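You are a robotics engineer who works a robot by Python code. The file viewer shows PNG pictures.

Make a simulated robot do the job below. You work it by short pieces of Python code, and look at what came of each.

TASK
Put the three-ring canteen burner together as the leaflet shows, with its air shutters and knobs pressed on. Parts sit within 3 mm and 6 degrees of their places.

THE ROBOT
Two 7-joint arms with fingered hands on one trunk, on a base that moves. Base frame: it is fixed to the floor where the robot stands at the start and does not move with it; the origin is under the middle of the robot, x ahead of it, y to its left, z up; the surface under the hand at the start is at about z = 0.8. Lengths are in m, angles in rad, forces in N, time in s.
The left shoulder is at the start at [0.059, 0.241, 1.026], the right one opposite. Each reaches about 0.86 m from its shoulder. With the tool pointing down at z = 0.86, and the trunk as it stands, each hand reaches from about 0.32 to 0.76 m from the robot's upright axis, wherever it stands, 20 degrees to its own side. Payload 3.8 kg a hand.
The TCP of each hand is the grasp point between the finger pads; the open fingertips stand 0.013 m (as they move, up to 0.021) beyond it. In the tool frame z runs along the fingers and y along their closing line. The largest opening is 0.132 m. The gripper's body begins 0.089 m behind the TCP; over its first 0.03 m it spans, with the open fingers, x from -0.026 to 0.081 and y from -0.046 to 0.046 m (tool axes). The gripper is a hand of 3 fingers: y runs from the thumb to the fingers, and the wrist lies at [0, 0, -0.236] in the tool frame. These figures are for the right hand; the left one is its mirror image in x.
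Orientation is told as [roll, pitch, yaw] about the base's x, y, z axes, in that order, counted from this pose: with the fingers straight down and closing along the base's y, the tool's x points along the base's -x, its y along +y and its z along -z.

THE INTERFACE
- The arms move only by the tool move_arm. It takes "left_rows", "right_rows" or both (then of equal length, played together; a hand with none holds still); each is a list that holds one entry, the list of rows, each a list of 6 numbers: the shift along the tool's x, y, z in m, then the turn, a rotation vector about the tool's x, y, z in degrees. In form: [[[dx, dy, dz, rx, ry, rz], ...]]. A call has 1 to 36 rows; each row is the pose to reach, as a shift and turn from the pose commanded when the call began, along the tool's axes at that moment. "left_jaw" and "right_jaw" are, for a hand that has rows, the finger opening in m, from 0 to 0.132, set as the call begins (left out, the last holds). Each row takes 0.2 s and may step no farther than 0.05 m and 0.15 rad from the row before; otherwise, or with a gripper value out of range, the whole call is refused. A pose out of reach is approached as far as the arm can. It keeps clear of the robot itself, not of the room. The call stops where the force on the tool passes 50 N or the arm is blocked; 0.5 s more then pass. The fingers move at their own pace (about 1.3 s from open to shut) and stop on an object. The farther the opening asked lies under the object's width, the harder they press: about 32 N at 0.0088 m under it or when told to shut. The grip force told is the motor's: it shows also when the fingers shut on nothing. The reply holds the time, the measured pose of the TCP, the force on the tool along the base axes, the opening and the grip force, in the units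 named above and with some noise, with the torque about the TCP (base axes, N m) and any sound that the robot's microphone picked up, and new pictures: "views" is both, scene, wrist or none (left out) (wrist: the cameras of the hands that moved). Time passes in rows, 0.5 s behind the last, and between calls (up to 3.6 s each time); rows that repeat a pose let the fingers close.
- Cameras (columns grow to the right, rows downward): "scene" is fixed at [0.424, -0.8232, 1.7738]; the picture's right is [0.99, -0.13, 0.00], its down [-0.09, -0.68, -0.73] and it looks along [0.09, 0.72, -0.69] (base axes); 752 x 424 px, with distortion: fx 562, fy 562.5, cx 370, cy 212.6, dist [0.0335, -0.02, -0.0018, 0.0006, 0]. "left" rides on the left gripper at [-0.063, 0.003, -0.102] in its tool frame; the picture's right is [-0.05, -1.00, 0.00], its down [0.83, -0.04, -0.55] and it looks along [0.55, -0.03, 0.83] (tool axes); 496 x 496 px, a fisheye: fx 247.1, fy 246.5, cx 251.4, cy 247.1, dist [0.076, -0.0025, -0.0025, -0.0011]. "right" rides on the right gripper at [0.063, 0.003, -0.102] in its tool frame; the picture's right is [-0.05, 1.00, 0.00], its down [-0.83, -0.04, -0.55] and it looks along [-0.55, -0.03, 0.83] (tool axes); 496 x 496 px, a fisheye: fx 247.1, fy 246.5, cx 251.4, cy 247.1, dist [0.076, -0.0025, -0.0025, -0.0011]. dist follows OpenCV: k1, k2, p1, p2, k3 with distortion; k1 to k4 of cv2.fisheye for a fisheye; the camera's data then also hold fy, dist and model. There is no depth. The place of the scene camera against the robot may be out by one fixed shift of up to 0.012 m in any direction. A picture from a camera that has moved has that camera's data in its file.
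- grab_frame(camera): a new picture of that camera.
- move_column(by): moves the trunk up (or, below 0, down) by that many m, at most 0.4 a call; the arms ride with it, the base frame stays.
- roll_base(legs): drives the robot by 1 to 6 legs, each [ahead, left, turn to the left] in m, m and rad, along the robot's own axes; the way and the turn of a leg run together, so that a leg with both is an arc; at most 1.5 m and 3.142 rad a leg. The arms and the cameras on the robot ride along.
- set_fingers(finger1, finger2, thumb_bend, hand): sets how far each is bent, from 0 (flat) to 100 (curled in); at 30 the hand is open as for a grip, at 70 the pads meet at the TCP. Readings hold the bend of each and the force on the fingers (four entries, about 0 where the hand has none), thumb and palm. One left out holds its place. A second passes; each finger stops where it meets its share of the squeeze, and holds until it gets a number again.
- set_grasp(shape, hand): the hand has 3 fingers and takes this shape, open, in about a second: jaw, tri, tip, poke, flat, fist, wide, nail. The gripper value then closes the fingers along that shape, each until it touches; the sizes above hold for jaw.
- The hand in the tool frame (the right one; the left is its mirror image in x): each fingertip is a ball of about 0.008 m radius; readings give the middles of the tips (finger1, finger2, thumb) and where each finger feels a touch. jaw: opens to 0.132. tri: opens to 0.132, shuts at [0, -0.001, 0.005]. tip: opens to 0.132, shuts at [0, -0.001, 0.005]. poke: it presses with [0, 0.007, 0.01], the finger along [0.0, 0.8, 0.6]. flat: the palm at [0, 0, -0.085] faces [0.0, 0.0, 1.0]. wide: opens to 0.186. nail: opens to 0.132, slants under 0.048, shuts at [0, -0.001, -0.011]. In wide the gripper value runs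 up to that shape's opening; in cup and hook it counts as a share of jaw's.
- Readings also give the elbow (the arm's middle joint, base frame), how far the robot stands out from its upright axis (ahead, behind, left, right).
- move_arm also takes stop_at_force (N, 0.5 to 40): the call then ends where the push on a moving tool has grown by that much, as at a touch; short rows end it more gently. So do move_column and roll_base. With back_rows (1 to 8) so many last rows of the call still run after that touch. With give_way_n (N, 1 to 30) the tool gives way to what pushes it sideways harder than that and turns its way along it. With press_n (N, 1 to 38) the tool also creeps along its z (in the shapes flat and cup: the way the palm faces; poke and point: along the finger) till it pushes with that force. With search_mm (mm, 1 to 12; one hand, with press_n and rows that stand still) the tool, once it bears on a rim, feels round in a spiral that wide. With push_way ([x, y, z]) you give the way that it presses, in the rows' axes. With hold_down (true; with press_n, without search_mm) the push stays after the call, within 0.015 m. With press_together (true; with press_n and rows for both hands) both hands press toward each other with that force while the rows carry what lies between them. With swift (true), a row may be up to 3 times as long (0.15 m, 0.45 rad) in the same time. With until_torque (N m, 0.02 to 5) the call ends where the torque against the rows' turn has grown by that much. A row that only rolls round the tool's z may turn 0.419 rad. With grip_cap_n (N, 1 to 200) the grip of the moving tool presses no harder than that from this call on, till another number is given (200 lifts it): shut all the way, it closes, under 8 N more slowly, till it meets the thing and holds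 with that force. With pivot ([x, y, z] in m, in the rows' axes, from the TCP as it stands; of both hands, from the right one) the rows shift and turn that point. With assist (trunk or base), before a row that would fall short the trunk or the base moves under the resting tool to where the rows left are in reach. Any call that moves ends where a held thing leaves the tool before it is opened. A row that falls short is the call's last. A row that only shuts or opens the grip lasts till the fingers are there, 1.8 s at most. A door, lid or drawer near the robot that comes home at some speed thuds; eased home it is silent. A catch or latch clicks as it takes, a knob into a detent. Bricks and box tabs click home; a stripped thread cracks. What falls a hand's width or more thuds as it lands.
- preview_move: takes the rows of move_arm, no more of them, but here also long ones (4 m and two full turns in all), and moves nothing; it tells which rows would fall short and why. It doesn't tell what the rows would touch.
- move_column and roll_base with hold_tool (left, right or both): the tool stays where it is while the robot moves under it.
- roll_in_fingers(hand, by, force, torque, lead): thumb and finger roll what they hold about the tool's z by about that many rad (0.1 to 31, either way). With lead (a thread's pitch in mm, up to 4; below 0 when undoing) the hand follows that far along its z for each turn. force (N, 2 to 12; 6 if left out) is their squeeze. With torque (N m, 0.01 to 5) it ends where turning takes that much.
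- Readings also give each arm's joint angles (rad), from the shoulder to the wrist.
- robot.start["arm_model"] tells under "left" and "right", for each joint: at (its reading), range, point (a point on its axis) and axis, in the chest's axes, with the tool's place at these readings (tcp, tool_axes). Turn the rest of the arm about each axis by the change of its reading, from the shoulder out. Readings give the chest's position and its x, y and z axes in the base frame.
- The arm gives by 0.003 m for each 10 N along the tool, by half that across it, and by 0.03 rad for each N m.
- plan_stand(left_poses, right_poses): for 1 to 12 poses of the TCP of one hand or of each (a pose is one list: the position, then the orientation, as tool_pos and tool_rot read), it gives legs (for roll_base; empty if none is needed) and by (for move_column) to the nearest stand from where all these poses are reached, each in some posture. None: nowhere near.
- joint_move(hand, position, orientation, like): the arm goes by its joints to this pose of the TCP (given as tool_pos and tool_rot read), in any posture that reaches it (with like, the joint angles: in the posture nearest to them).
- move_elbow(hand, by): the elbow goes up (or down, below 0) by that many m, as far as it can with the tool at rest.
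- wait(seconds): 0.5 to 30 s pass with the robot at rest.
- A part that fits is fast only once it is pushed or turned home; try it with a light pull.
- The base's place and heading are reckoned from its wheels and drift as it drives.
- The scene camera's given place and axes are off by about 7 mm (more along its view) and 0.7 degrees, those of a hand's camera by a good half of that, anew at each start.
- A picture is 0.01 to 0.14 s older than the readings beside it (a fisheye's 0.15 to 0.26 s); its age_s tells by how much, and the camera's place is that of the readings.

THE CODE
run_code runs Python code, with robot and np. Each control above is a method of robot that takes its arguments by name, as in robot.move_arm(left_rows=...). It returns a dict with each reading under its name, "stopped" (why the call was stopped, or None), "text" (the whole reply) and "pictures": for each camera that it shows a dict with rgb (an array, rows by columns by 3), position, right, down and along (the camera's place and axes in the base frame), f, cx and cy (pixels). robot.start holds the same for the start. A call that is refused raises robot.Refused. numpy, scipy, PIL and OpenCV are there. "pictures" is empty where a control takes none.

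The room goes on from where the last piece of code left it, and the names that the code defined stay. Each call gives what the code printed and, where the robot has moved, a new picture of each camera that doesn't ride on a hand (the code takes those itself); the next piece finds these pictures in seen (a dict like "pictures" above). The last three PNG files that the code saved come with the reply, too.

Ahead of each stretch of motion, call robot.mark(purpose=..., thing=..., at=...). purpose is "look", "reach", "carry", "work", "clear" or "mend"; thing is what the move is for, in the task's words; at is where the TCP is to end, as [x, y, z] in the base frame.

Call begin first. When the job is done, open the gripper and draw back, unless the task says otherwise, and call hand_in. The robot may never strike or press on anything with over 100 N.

Request:
begin()

```text
The code runs in /workdir/runs/start0.
time_s: 0.0
left_tool_pos: [0.1366, 0.2614, 0.5323]
left_tool_rot: [0.566, 0.043, -1.621]
left_wrist_force: [-0.1, 0.3, -0.7]
left_moment: [0.01, 0.0, -0.01]
left_width: 0.1319
left_grip_force: 0.2
left_shape: jaw
left_bend: [30.0, 30.0, 30.0]
left_finger forces: [0.1, 0.0, 0.0, 0.0, 0.0, 0.0]
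left_fingertips: [[-0.0123, 0.0733, 0.0045], [0.0123, 0.0741, 0.0048], [0.0007, -0.0745, 0.0038]]
left_joint angles: [-0.728, 0.154, -0.171, 2.335, -0.007, -0.51, 0.024]
left_elbow: [-0.239, 0.2672, 0.9]
right_tool_pos: [0.2983, -0.0612, 1.1005]
right_tool_rot: [0.001, -0.003, 0.0]
right_wrist_force: [-0.2, 0.2, -0.6]
right_moment: [0.02, 0.02, 0.03]
right_width: 0.1317
right_grip_force: 0.0
right_shape: jaw
right_bend: [30.0, 30.0, 30.0]
right_finger forces: [0.0, 0.0, 0.0, 0.0, 0.1, 0.0]
right_fingertips: [[0.0114, 0.0734, 0.0054], [-0.012, 0.074, 0.005], [-0.0002, -0.0753, 0.0039]]
right_joint angles: [2.484, 0.873, -0.78, 1.95, 2.323, -2.011, 0.365]
right_elbow: [0.3679, -0.3107, 1.1909]
trunk travel left (down, up): [-0.325, 0.157]
robot x, y, heading: [0.0003, 0.0003, 0.001]
stands out: [0.446, 0.305, 0.317, 0.382]
chest position: [0.0509, -0.0001, 1.0249]
chest axes: [[0.8578, 0.0, -0.514], [0.0, 1.0, 0.0], [0.514, 0.0, 0.8578]]
at 0 s; pictures: scene
```

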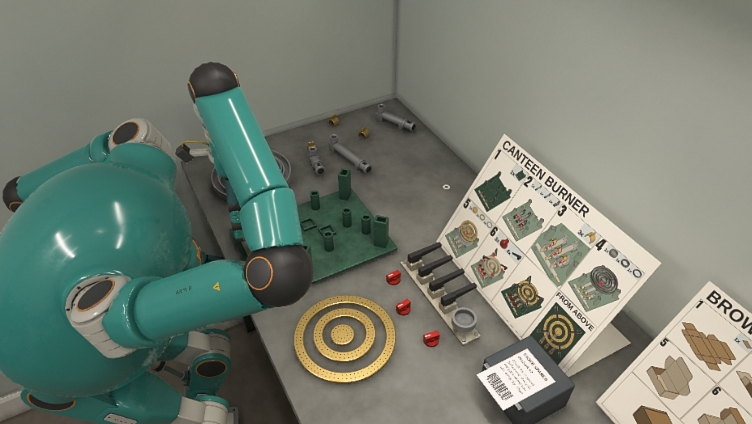

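```python
import cv2, os
from PIL import Image
print(robot.start.keys())
print(robot.start['text'])
for c in ['scene','right','left']:
    r=robot.grab_frame(camera=c)
    p=r['pictures'][c]
    print({k:v for k,v in p.items() if k!='rgb'})
    Image.fromarray(p['rgb']).save(f'{c}0.png')
im=Image.open('scene0.png').crop((420,120,680,400)).resize((1300,1400),Image.LANCZOS); im.save('leaf.png')
```

```text
dict_keys(['stopped', 'text', 'time_s', 'left_tool_pos', 'left_tool_rot', 'left_wrist_force', 'left_moment', 'left_width', 'left_grip_force', 'left_shape', 'left_bend', 'left_finger forces', 'left_fingertips', 'left_joint angles', 'left_elbow', 'right_tool_pos', 'right_tool_rot', 'right_wrist_force', 'right_moment', 'right_width', 'right_grip_force', 'right_shape', 'right_bend', 'right_finger forces', 'right_fingertips', 'right_joint angles', 'right_elbow', 'trunk travel left (down, up)', 'robot x, y, heading', 'stands out', 'chest position', 'chest axes', 'pictures', 'arm_model'])
time_s: 0.0
left_tool_pos: [0.1366, 0.2614, 0.5323]
left_tool_rot: [0.566, 0.043, -1.621]
left_wrist_force: [-0.1, 0.3, -0.7]
left_moment: [0.01, 0.0, -0.01]
left_width: 0.1319
left_grip_force: 0.2
left_shape: jaw
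left_bend: [30.0, 30.0, 30.0]
left_finger forces: [0.1, 0.0, 0.0, 0.0, 0.0, 0.0]
left_fingertips: [[-0.0123, 0.0733, 0.0045], [0.0123, 0.0741, 0.0048], [0.0007, -0.0745, 0.0038]]
left_joint angles: [-0.728, 0.154, -0.171, 2.335, -0.007, -0.51, 0.024]
left_elbow: [-0.239, 0.2672, 0.9]
right_tool_pos: [0.2983, -0.0612, 1.1005]
right_tool_rot: [0.001, -0.003, 0.0]
right_wrist_force: [-0.2, 0.2, -0.6]
right_moment: [0.02, 0.02, 0.03]
right_width: 0.1317
right_grip_force: 0.0
right_shape: jaw
right_bend: [30.0, 30.0, 30.0]
right_finger forces: [0.0, 0.0, 0.0, 0.0, 0.1, 0.0]
right_fingertips: [[0.0114, 0.0734, 0.0054], [-0.012, 0.074, 0.005], [-0.0002, -0.0753, 0.0039]]
right_joint angles: [2.484, 0.873, -0.78, 1.95, 2.323, -2.011, 0.365]
right_elbow: [0.3679, -0.3107, 1.1909]
trunk travel left (down, up): [-0.325, 0.157]
robot x, y, heading: [0.0003, 0.0003, 0.001]
stands out: [0.446, 0.305, 0.317, 0.382]
chest position: [0.0509, -0.0001, 1.0249]
chest axes: [[0.8578, 0.0, -0.514], [0.0, 1.0, 0.0], [0.514, 0.0, 0.8578]]
{'position': array([ 0.424 , -0.8232,  1.7738]), 'right': array([ 0.9919, -0.1272,  0.    ]), 'down': array([-0.0874, -0.6815, -0.7266]), 'along': array([ 0.0924,  0.7207, -0.6871]), 'f': 562.0, 'cx': 370.0, 'cy': 212.6, 'fy': 562.5, 'dist': array([ 0.0335, -0.02  , -0.0018,  0.0006,  0.    ]), 'model': 'radial', 'age_s': 0.094}
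{'position': array([ 0.2338, -0.0586,  1.202 ]), 'right': array([5.140e-02, 9.987e-01, 3.000e-04]), 'down': array([ 0.8301, -0.0428,  0.556 ]), 'along': array([ 0.5552, -0.0284, -0.8312]), 'f': 247.1, 'cx': 251.4, 'cy': 247.1, 'fy': 246.5, 'dist': array([ 0.076 , -0.0025, -0.0025, -0.0011]), 'model': 'fisheye', 'age_s': 0.188}
{'position': array([0.0813, 0.1977, 0.619 ]), 'right': array([-0.8435,  0.013 , -0.5369]), 'down': array([-0.2933,  0.8262,  0.481 ]), 'along': array([ 0.4498,  0.5633, -0.6931]), 'f': 247.1, 'cx': 251.4, 'cy': 247.1, 'fy': 246.5, 'dist': array([ 0.076 , -0.0025, -0.0025, -0.0011]), 'model': 'fisheye', 'age_s': 0.22}
at 0 s; pictures: right0.png, left0.png, leaf.png
```

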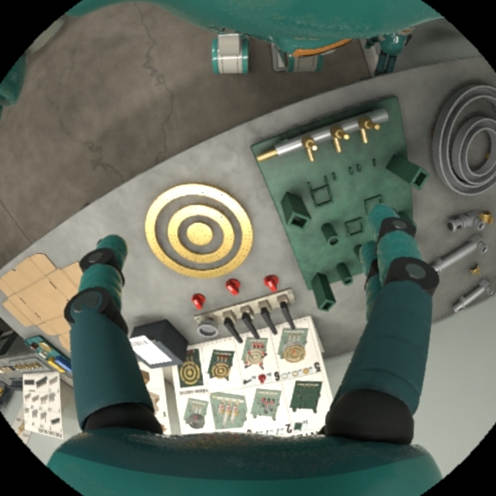

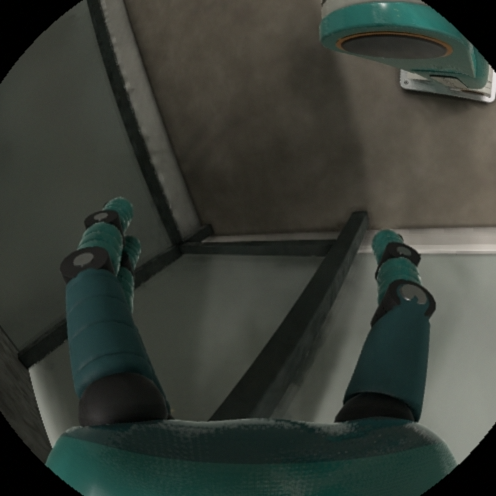

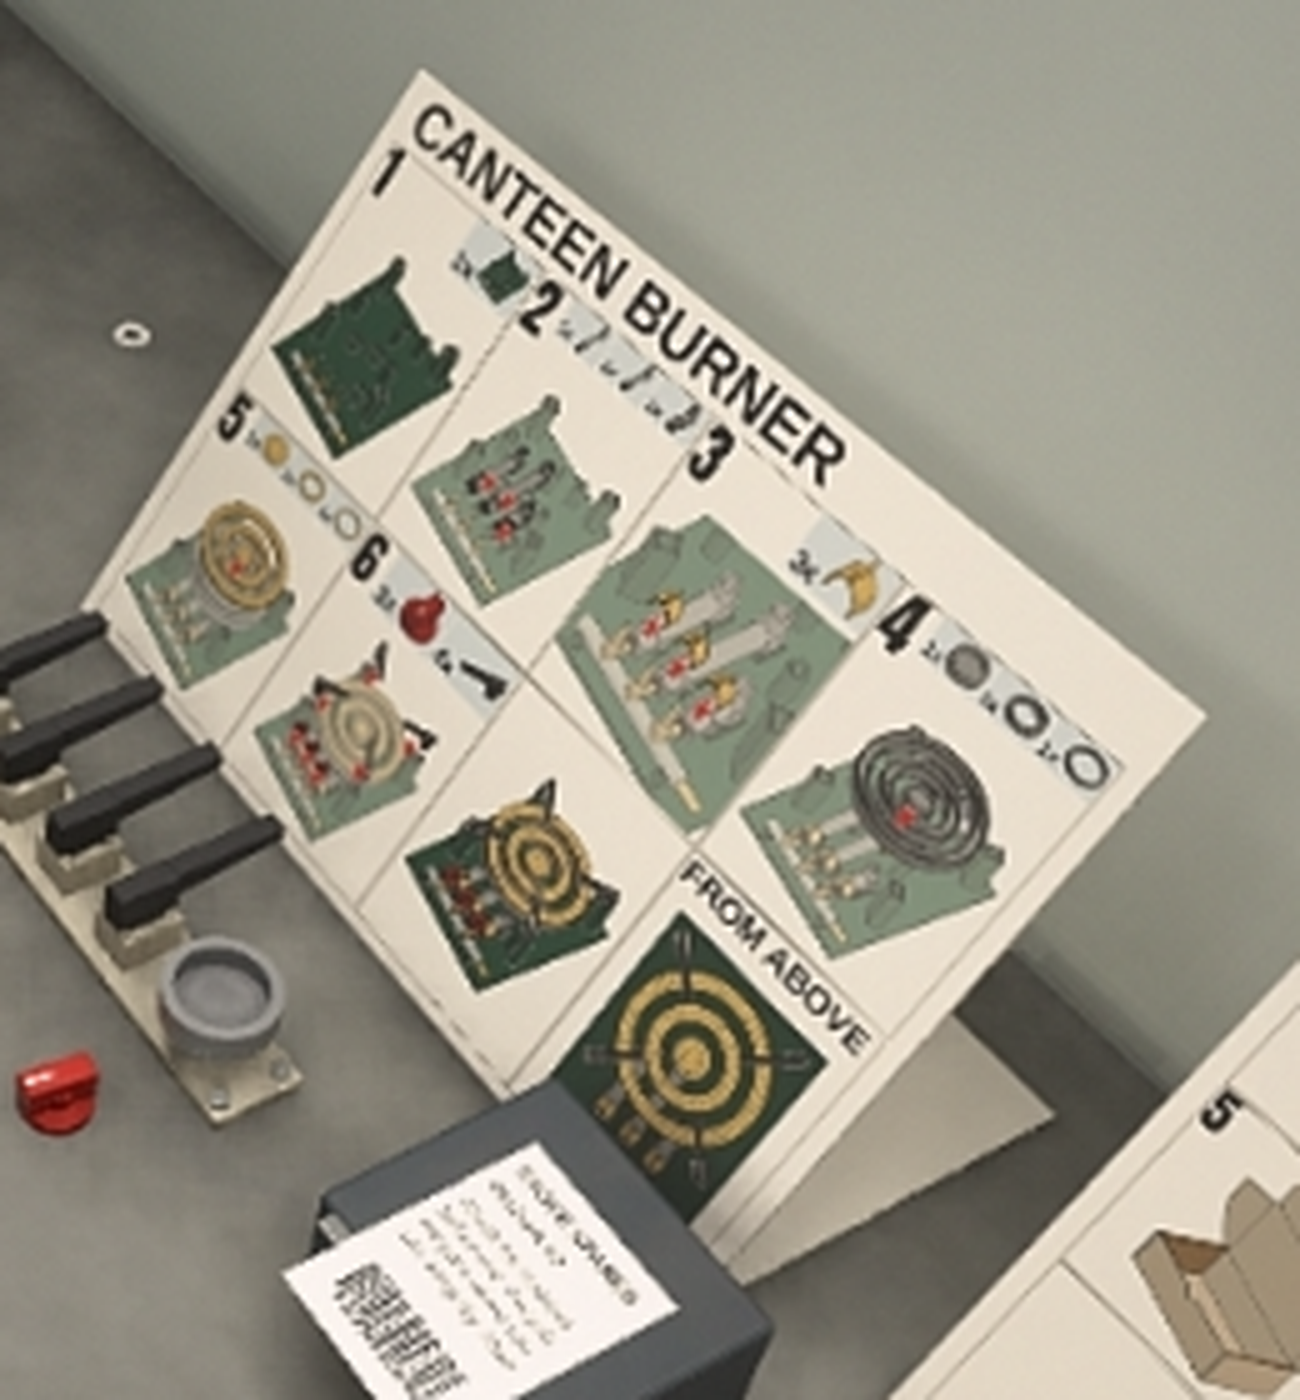

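```python
from scipy.spatial.transform import Rotation as Rot
def grab(c,n=1):
    ps=[robot.grab_frame(camera=c)['pictures'][c] for i in range(n)]
    p=dict(ps[-1]); p['rgb']=np.mean([q['rgb'].astype(np.float32) for q in ps],0)
    for k in ['position','right','down','along']:
        p[k]=np.mean([q[k] for q in ps],0)
    return p
def camR(p):
    R=np.array([p['right'],p['down'],p['along']]).T
    u,s,vt=np.linalg.svd(R); return u@vt
def proj(p,X):
    X=np.asarray(X,float); sh=X.shape[:-1]; X=X.reshape(-1,3)
    c=(X-p['position'])@camR(p)
    d=p['dist']
    if p['model']=='fisheye':
        r=np.hypot(c[:,0],c[:,1])+1e-12; th=np.arctan2(r,c[:,2])
        td=th*(1+d[0]*th**2+d[1]*th**4+d[2]*th**6+d[3]*th**8)
        x=c[:,0]/r*td; y=c[:,1]/r*td
    else:
        a=c[:,0]/c[:,2]; b=c[:,1]/c[:,2]; r2=a*a+b*b
        k=1+d[0]*r2+d[1]*r2**2+d[4]*r2**3
        x=a*k+2*d[2]*a*b+d[3]*(r2+2*a*a); y=b*k+d[2]*(r2+2*b*b)+2*d[3]*a*b
    return np.stack([p['f']*x+p['cx'],p['fy']*y+p['cy']],-1).reshape(sh+(2,))
def ray(p,uv):
    uv=np.asarray(uv,float).reshape(-1,2)
    d=p['dist']
    x=(uv[:,0]-p['cx'])/p['f']; y=(uv[:,1]-p['cy'])/p['fy']
    if p['model']=='fisheye':
        td=np.hypot(x,y)+1e-12; th=td.copy()
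        for i in range(20):
            f=th*(1+d[0]*th**2+d[1]*th**4+d[2]*th**6+d[3]*th**8)-td
            df=1+3*d[0]*th**2+5*d[1]*th**4+7*d[2]*th**6+9*d[3]*th**8
            th-=f/df
        c=np.stack([x/td*np.sin(th),y/td*np.sin(th),np.cos(th)],-1)
    else:
        K=np.array([[p['f'],0,p['cx']],[0,p['fy'],p['cy']],[0,0,1]])
        q=cv2.undistortPoints(uv.reshape(-1,1,2),K,np.array(d)).reshape(-1,2)
        c=np.concatenate([q,np.ones((len(q),1))],1); c/=np.linalg.norm(c,axis=1,keepdims=True)
    return c@camR(p).T
def onz(p,uv,z):
    r=ray(p,uv); t=(z-p['position'][2])/r[:,2]
    return np.squeeze(p['position']+r*t[:,None])
def tri(obs):
    A=np.zeros((3,3)); b=np.zeros(3)
    for p,uv in obs:
        r=ray(p,uv)[0]; M=np.eye(3)-np.outer(r,r); A+=M; b+=M@p['position']
    X=np.linalg.solve(A,b)
    return X,[np.round(proj(p,X)-np.array(uv),1) for p,uv in obs]
def save(img,name):
    Image.fromarray(np.clip(img,0,255).astype(np.uint8)).save(name)
def crop(p,box,s,name=None,gamma=1.0,grid=10):
    x0,y0,x1,y1=box
    img=p['rgb'].astype(np.float32)
    # pixel centres at integer coords
    xs=x0+np.arange(int((x1-x0)*s))/s; ys=y0+np.arange(int((y1-y0)*s))/s
    mx,my=np.meshgrid(xs,ys)
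    o=cv2.remap(img,mx.astype(np.float32),my.astype(np.float32),cv2.INTER_LANCZOS4)
    o=255*(np.clip(o,0,255)/255)**gamma
    o=np.ascontiguousarray(o.astype(np.uint8))
    if grid:
        for x in range(int(np.ceil(x0/grid))*grid,int(x1),grid):
            X=int((x-x0)*s); cv2.line(o,(X,0),(X,8),(255,255,0),1); cv2.putText(o,str(x),(X-10,20),0,0.38,(255,255,0),1)
        for y in range(int(np.ceil(y0/grid))*grid,int(y1),grid):
            Y=int((y-y0)*s); cv2.line(o,(0,Y),(8,Y),(255,255,0),1); cv2.putText(o,str(y),(10,Y+4),0,0.38,(255,255,0),1)
    if name: save(o,name)
    return o
S0=grab('scene',16); R0=grab('right',16)
crop(R0,(120,70,496,450),3.5,'a.png',grid=20)
crop(S0,(190,90,480,400),4.5,'b.png',grid=20)
src=np.float32([[504.5,133.5],[661.5,263],[564,381],[436.5,238]])
dst=np.float32([[0,0],[1500,0],[1500,1000],[0,1000]])
H=cv2.getPerspectiveTransform(src,dst)
save(cv2.warpPerspective(S0['rgb'],H,(1550,1100),flags=cv2.INTER_LANCZOS4),'c.png')
```

```text
at 0 s; pictures: a.png, b.png, c.png
```

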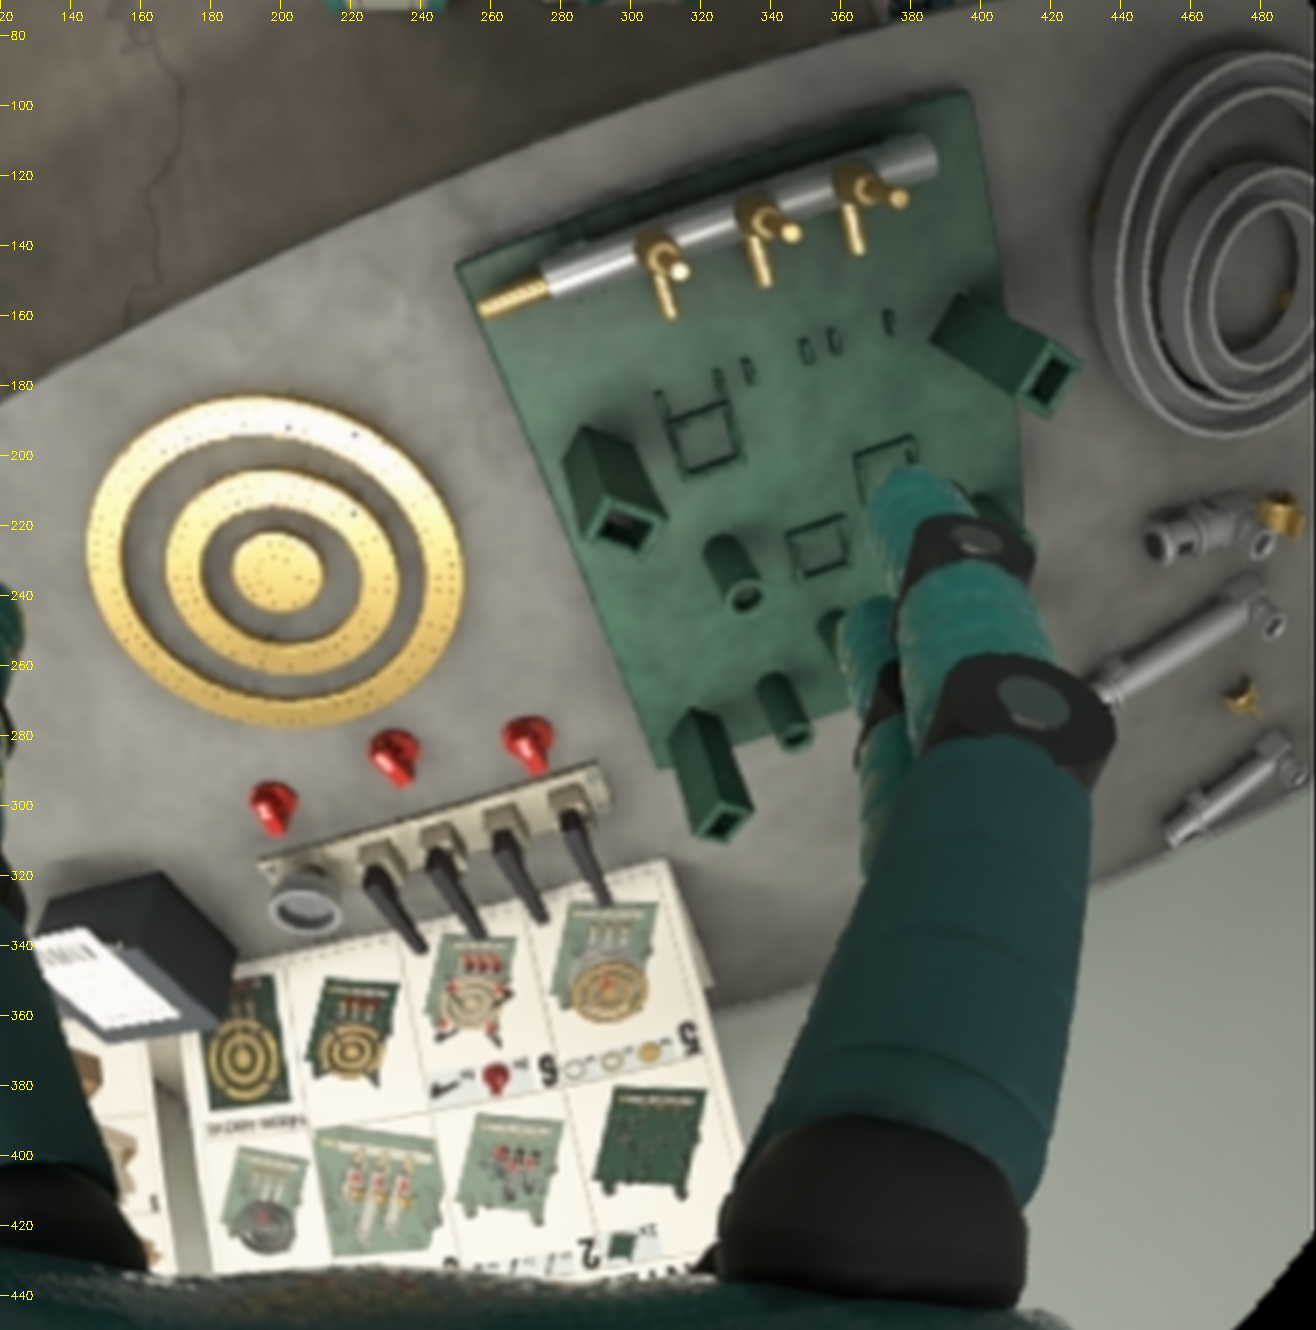

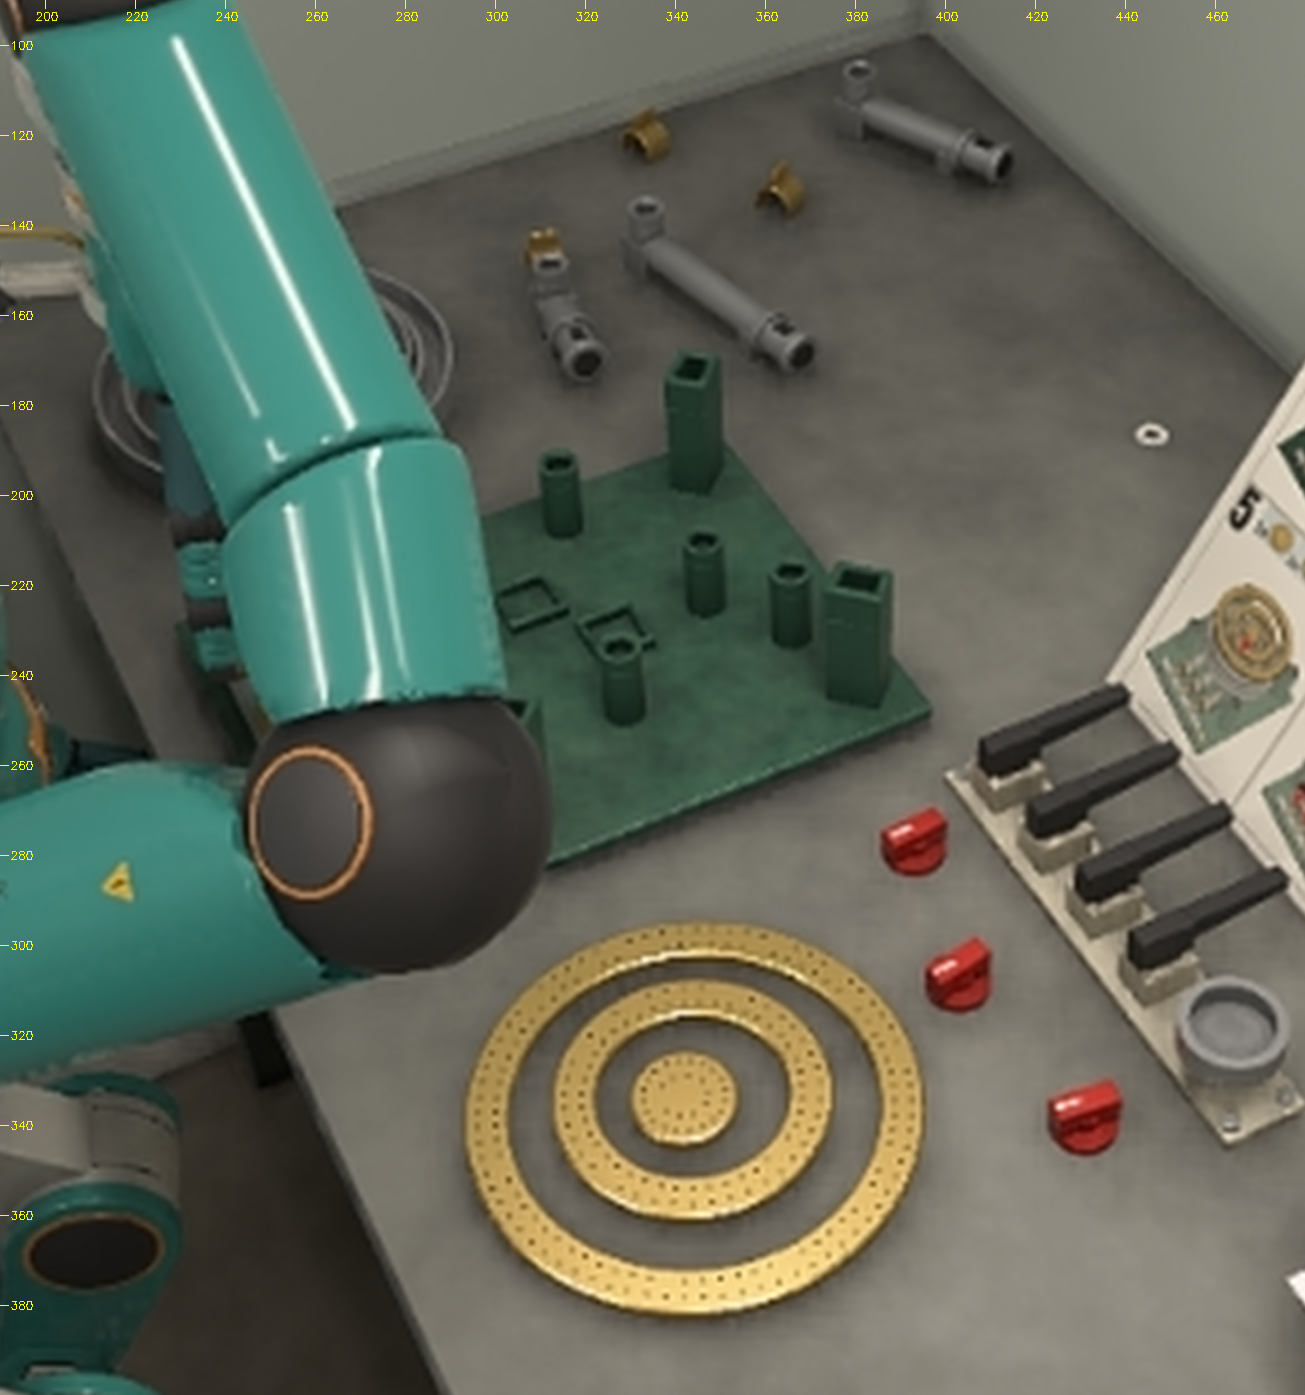

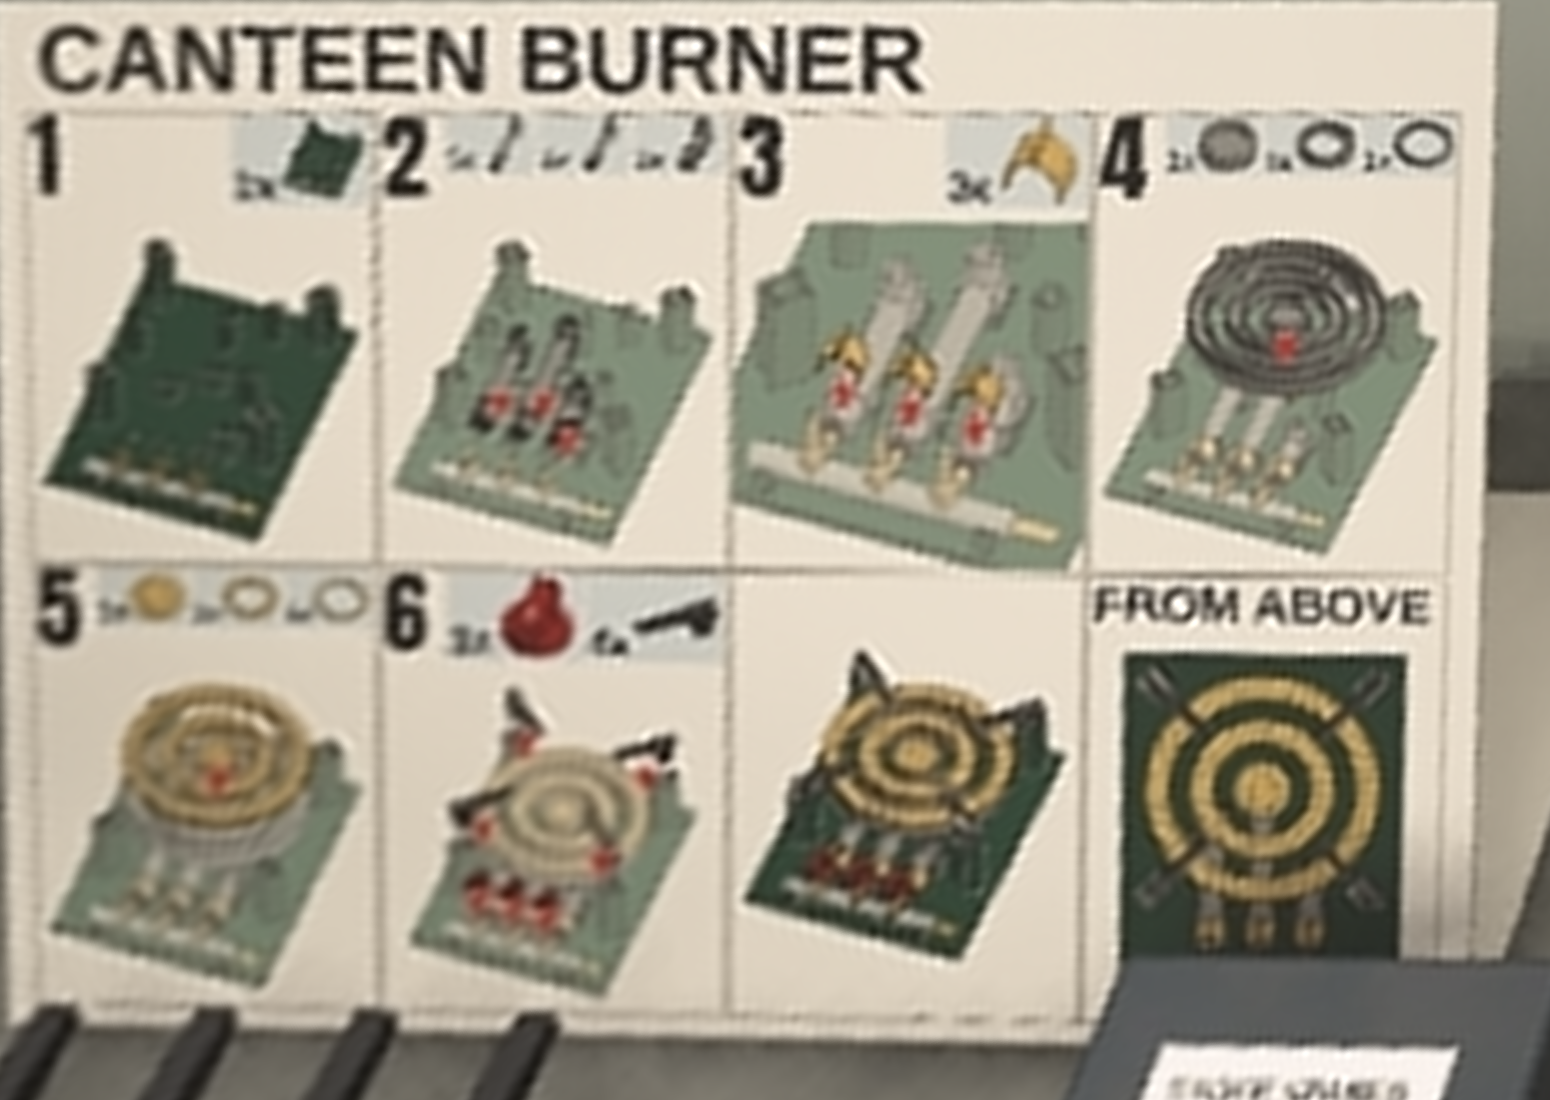

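```python
pts={'cap':((341.8,333.6),(199.3,233.2)),
'platecorner':((396.7,247.5),(307.5,290)),
'postFR':((380.7,218.3),(325.3,302.8)),
'round1':((365.5,216.7),(346.8,279.7)),
'round2':((327.7,234),(332.5,240.5)),
'sq mid':((326.5,231),(353.5,226)),
'short spigot':((312.2,148.3),(480,225.5)),
'long spigot':((333.5,136.2),(483.3,248.5)),
'cup':((464,317),(207.5,329.5)),
'stand corner':((400.3,262),(290,288)),
}
for k,(a,b) in pts.items():
    X,e=tri([(S0,a),(R0,b)]); print(k,X.round(4),e)
def ortho(p,z,xr,yr,res=0.0005,name=None,gamma=1.0,grid=0.05):
    # image up = +x, image left = +y
    xs=np.arange(xr[1],xr[0],-res); ys=np.arange(yr[1],yr[0],-res)
    Y,X=np.meshgrid(ys,xs)
    uv=proj(p,np.stack([X,Y,np.full_like(X,z)],-1)).astype(np.float32)
    o=cv2.remap(p['rgb'].astype(np.float32),uv[...,0],uv[...,1],cv2.INTER_CUBIC)
    o=np.ascontiguousarray((255*(np.clip(o,0,255)/255)**gamma).astype(np.uint8))
    if grid:
        for x in np.arange(np.ceil(xr[0]/grid)*grid,xr[1],grid):
            r=int(round((xr[1]-x)/res)); cv2.line(o,(0,r),(10,r),(255,255,0),1); cv2.putText(o,'%.3f'%x,(12,r+4),0,0.4,(255,255,0),1)
            for y in np.arange(np.ceil(yr[0]/grid)*grid,yr[1],grid):
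                c=int(round((yr[1]-y)/res)); cv2.circle(o,(c,r),1,(255,255,0),-1)
        for y in np.arange(np.ceil(yr[0]/grid)*grid,yr[1],grid):
            c=int(round((yr[1]-y)/res)); cv2.line(o,(c,0),(c,10),(255,255,0),1); cv2.putText(o,'%.3f'%y,(c-18,22),0,0.4,(255,255,0),1)
    if name: save(o,name)
    return o
ortho(S0,0.8,(0.15,0.85),(-0.45,0.65),0.0007,'a.png',0.8)
ortho(R0,0.8,(0.15,0.85),(-0.45,0.65),0.0007,'b.png',0.8)
print(robot.start['arm_model'])
```

```text
cap [ 0.4523 -0.1652  0.8195] [array([ 0.6, -0.5]), array([-0.5, -0.8])]
platecorner [0.5961 0.0409 0.8318] [array([-0.1,  0.3]), array([0.3, 0.3])]
postFR [0.5596 0.0587 0.9079] [array([-0.6,  1.7]), array([1.5, 1.6])]
round1 [0.5315 0.101  0.8789] [array([-0.3,  0.7]), array([0.7, 0.7])]
round2 [0.4425 0.0589 0.8796] [array([ 0.2, -0.3]), array([-0.3, -0.4])]
sq mid [0.4411 0.1095 0.8382] [array([ 0.1, -0.2]), array([-0.2, -0.2])]
short spigot [0.4246 0.3741 0.8782] [array([0.1, 1.3]), array([1.6, 0.7])]
long spigot [0.4851 0.4269 0.8727] [array([0.2, 1.6]), array([1.8, 0.8])]
cup [ 0.6936 -0.1825  0.8522] [array([-0.5,  0.9]), array([0.5, 0.7])]
stand corner [0.5986 0.0056 0.8206] [array([-0.2,  0.5]), array([0.4, 0.4])]
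{'left': {'at': [-0.72763, 0.15429, -0.17122, 2.33595, -0.00698, -0.50981, 0.02461], 'range': [[-1.15192, 2.96706], [-0.40143, 2.56563], [-2.56563, 2.56563], [0.03491, 2.51327], [-2.86234, 2.86234], [-2.00713, 2.00713], [-3.00197, 3.00197]], 'point': [[0.02, 0.1739, 0.0], [0.0064, 0.2414, 0.0049], [-0.0572, 0.2491, -0.0675], [-0.1835, 0.2679, -0.2559], [-0.087, 0.2667, -0.2812], [0.115, 0.2595, -0.2724], [0.1642, 0.26, -0.297]], 'axis': [[0.0, -0.9553, -0.2955], [0.7467, 0.1966, -0.6354], [0.6581, -0.0797, 0.7487], [-0.0322, -0.9965, -0.0778], [-0.9984, 0.0356, -0.0437], [-0.0318, -0.9959, -0.0847], [-0.8942, -0.0095, 0.4476]], 'slides': [False, False, False, False, False, False, False], 'tcp': [0.3264, 0.2618, -0.3782], 'tool_axes': [[0.0208, 0.9978, 0.0627], [0.4472, -0.0654, 0.892], [0.8942, 0.0095, -0.4476]]}, 'right': {'at': [2.48343, 0.87336, -0.77946, 1.94901, 2.32216, -2.00992, 0.36477], 'range': [[-1.15192, 2.96706], [-0.40143, 2.56563], [-2.56563, 2.56563], [0.03491, 2.51327], [-2.86234, 2.86234], [-2.00713, 2.00713], [-3.00197, 3.00197]], 'point': [[0.02, -0.1739, 0.0], [0.0325, -0.2321, 0.0349], [0.0822, -0.2633, 0.1118], [0.1884, -0.3128, 0.3069], [0.1517, -0.2326, 0.3535], [0.0513, -0.0615, 0.3936], [0.0797, -0.0615, 0.3465]], 'axis': [[0.0, -0.9553, 0.2955], [0.7911, -0.1808, -0.5844], [0.5138, -0.3219, 0.7952], [-0.7921, -0.534, 0.2957], [-0.4959, 0.8454, 0.1984], [0.8008, 0.3569, 0.481], [0.5149, 0.0002, -0.8573]], 'slides': [False, False, False, False, False, False, False], 'tcp': [0.173, -0.0614, 0.191], 'tool_axes': [[-0.8573, -0.0001, -0.5149], [-0.0002, 1.0, 0.0001], [0.5149, 0.0002, -0.8573]]}}
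at 0 s; pictures: a.png, b.png
```

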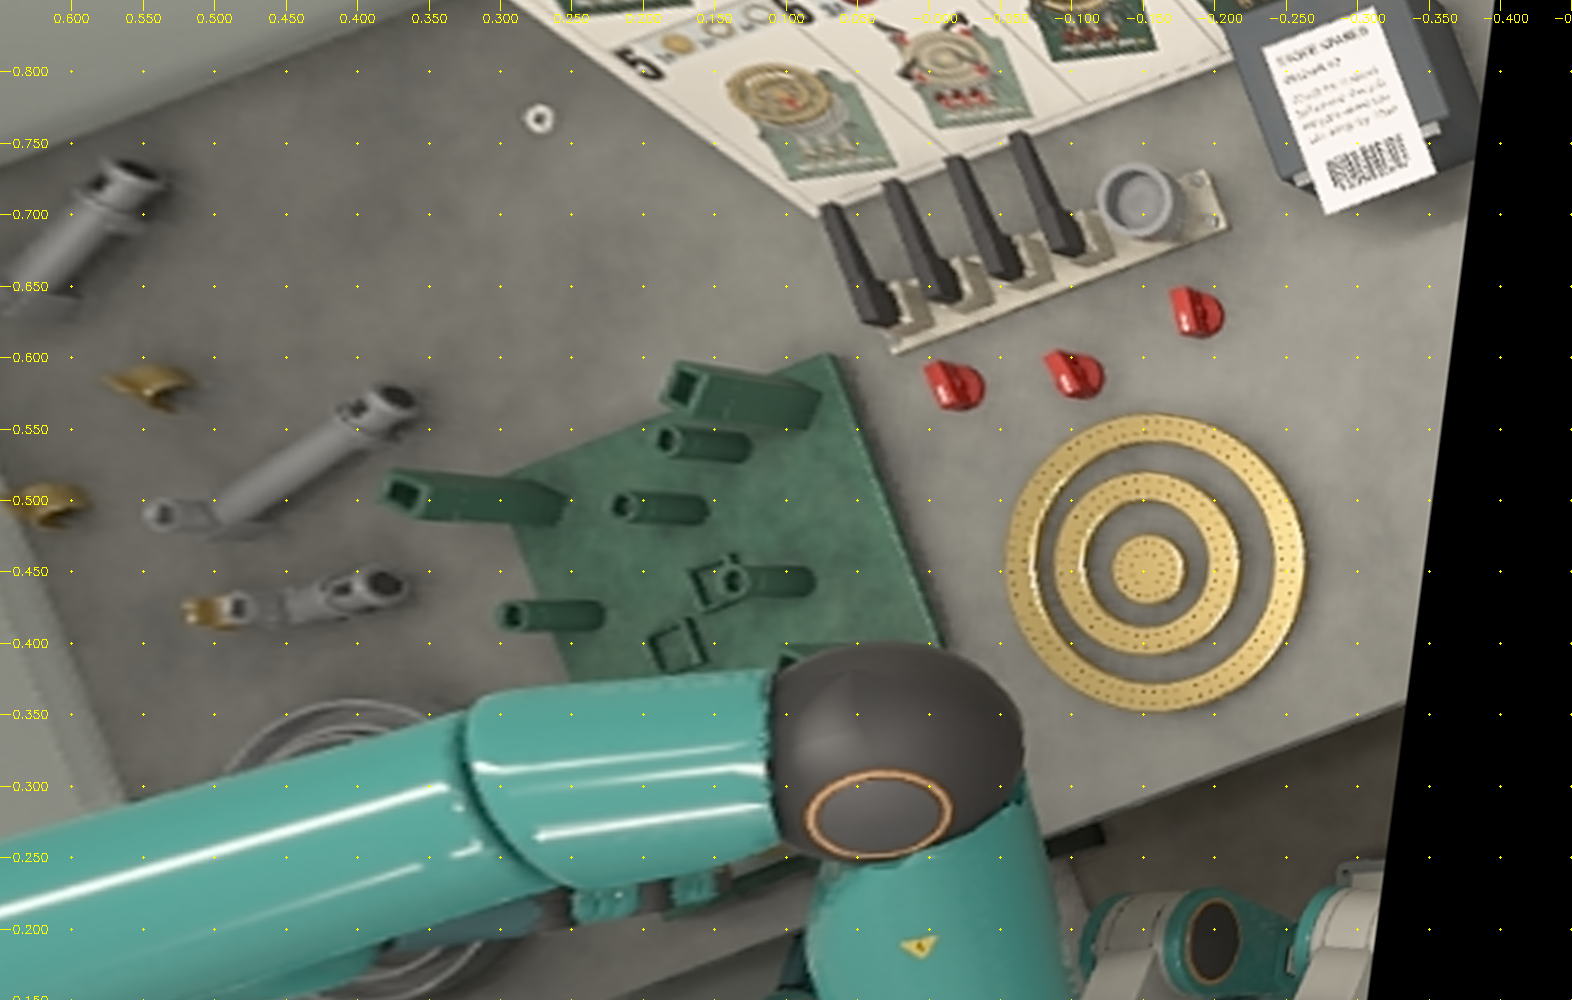

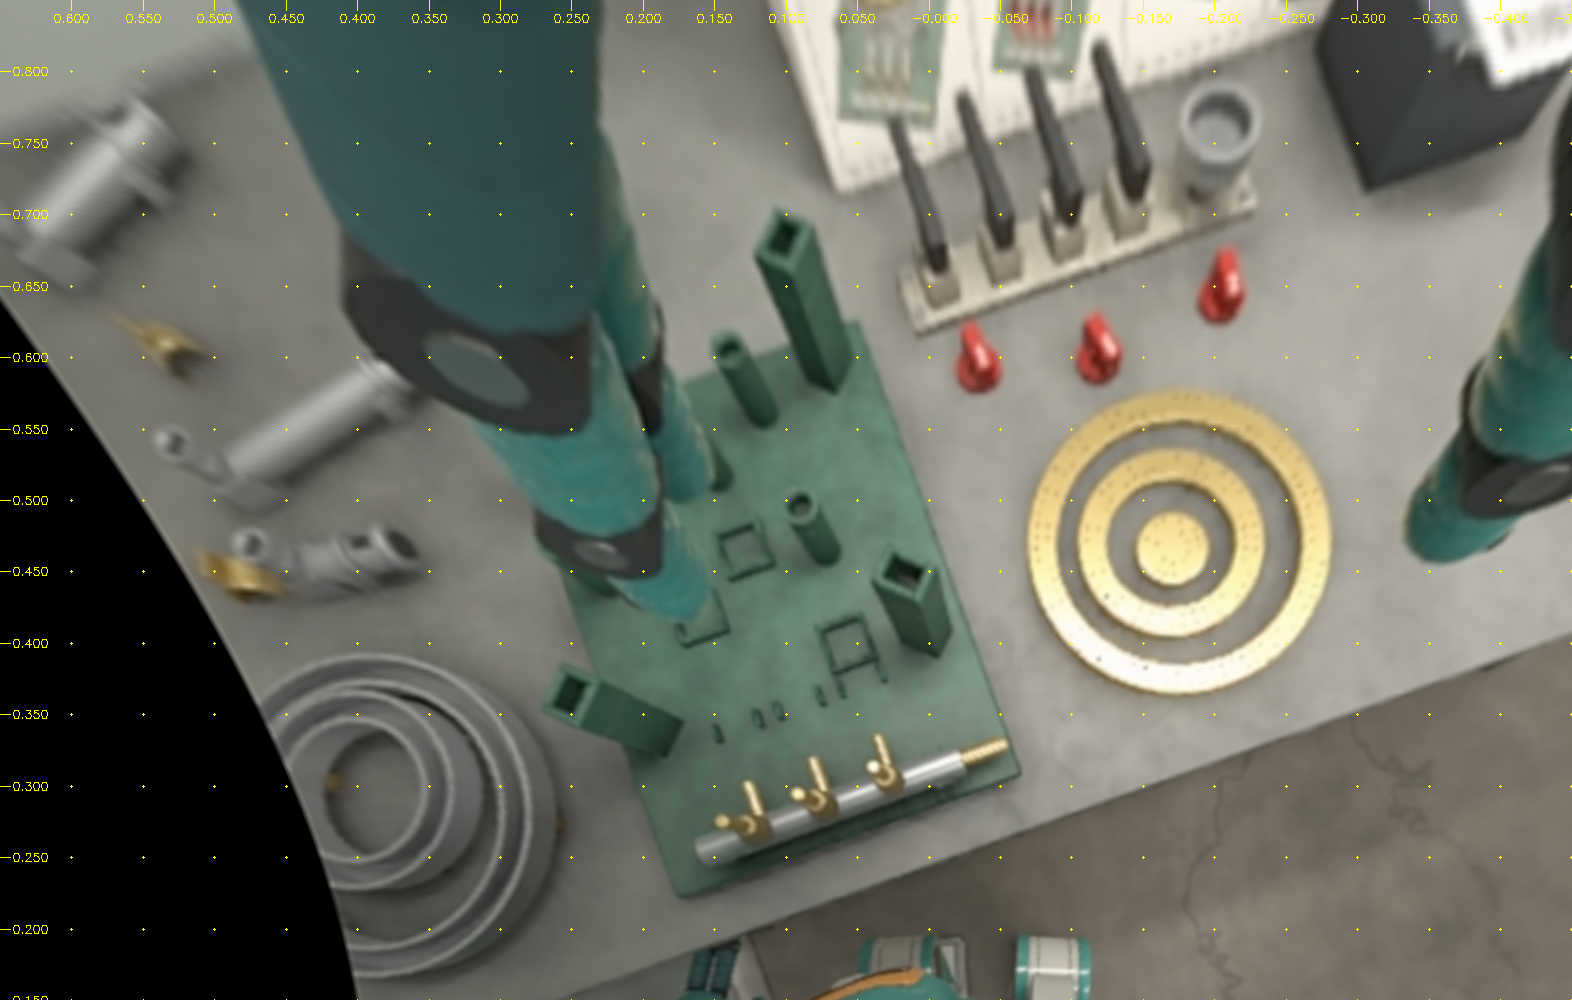

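```python
for nm,uv in {'corner':(396.5,97.5),'leftwall a':(266,136),'backwall':(478,172),'edge a':(250,314),'edge b':(290,399),'edge c':(191,183),'edge d':(228,270)}.items():
    print(nm,onz(S0,uv,0.812).round(3))
for uv in [(122,184),(200,147),(300,101),(400,72),(60,220)]:
    print(onz(R0,uv,0.812).round(3))
R00=np.diag([-1.,1,-1])
def rpy2R(r): return Rot.from_euler('xyz',r).as_matrix()@R00
def R2rpy(R): return Rot.from_matrix(R@R00).as_euler('xyz')
print(rpy2R(robot.start['left_tool_rot']).round(3))
L0=grab('left',4)
print(rpy2R(robot.start['left_tool_rot'])@np.array([-0.063,0.003,-0.102])+robot.start['left_tool_pos'],L0['position'])
for nm,uv,z in [('med spigot',(380.5,106),0.868),('med mouth',(412,126),0.832),('long spigot',(333.5,136.2),0.868),('long mouth',(367,168),0.832),('short spigot',(312.2,148.3),0.868),('short mouth',(319.5,170),0.832),('sh1',(333.5,120.5),0.822),('sh2',(364,133),0.822),('sh3',(310.5,145),0.828)]:
    print(nm,onz(S0,uv,z).round(3))
lp=[[0.68,0.55,0.83,0,0,-0.7],[0.52,0.41,0.83,0,0,-1.0],[0.3,0.37,0.84,0,0,0],[0.36,0.08,0.84,0,0,0.35],[0.33,0.05,0.84,0,0,0.35]]
rp=[[0.69,-0.18,0.85,0,0,0.35],[0.3,0.03,0.87,0,0,0.35],[0.48,0.22,0.92,0,0,1.1],[0.45,-0.16,0.82,0,0,0.35],[0.28,0.12,0.87,0,0,0.35]]
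print(robot.plan_stand(left_poses=lp,right_poses=rp)['text'])
print(robot.plan_stand(left_poses=lp)['text'])
print(robot.plan_stand(right_poses=rp)['text'])
crop(L0,(0,0,496,496),2,'a.png',0.6,grid=20)
crop(R0,(0,0,496,250),3,'b.png',0.8,grid=20)
crop(S0,(0,60,330,424),4,'c.png',0.8,grid=20)
```

```text
corner [0.704 0.701 0.812]
leftwall a [0.295 0.545 0.812]
backwall [0.862 0.306 0.812]
edge a [ 0.265 -0.088  0.812]
edge b [ 0.344 -0.291  0.812]
edge c [0.101 0.357 0.812]
edge d [0.213 0.04  0.812]
[ 0.349 -0.292  0.812]
[ 0.302 -0.142  0.812]
[0.24  0.013 0.812]
[0.184 0.172 0.812]
[ 0.406 -0.467  0.812]
[[ 0.05   0.842  0.537]
 [ 0.998 -0.065  0.009]
 [ 0.043  0.536 -0.843]]
[0.08115158 0.1973901  0.61721293] [0.0813 0.1977 0.619 ]
med spigot [0.634 0.573 0.868]
med mouth [0.718 0.512 0.832]
long spigot [0.485 0.441 0.868]
long mouth [0.565 0.337 0.832]
short spigot [0.425 0.394 0.868]
short mouth [0.439 0.344 0.832]
sh1 [0.495 0.584 0.822]
sh2 [0.577 0.51  0.822]
sh3 [0.421 0.463 0.828]
legs: None
by: None
legs: None
by: None
legs: [[0.0, 0.0, 0.524]]
by: 0.0
at 0 s; pictures: scene, a.png, b.png, c.png
```

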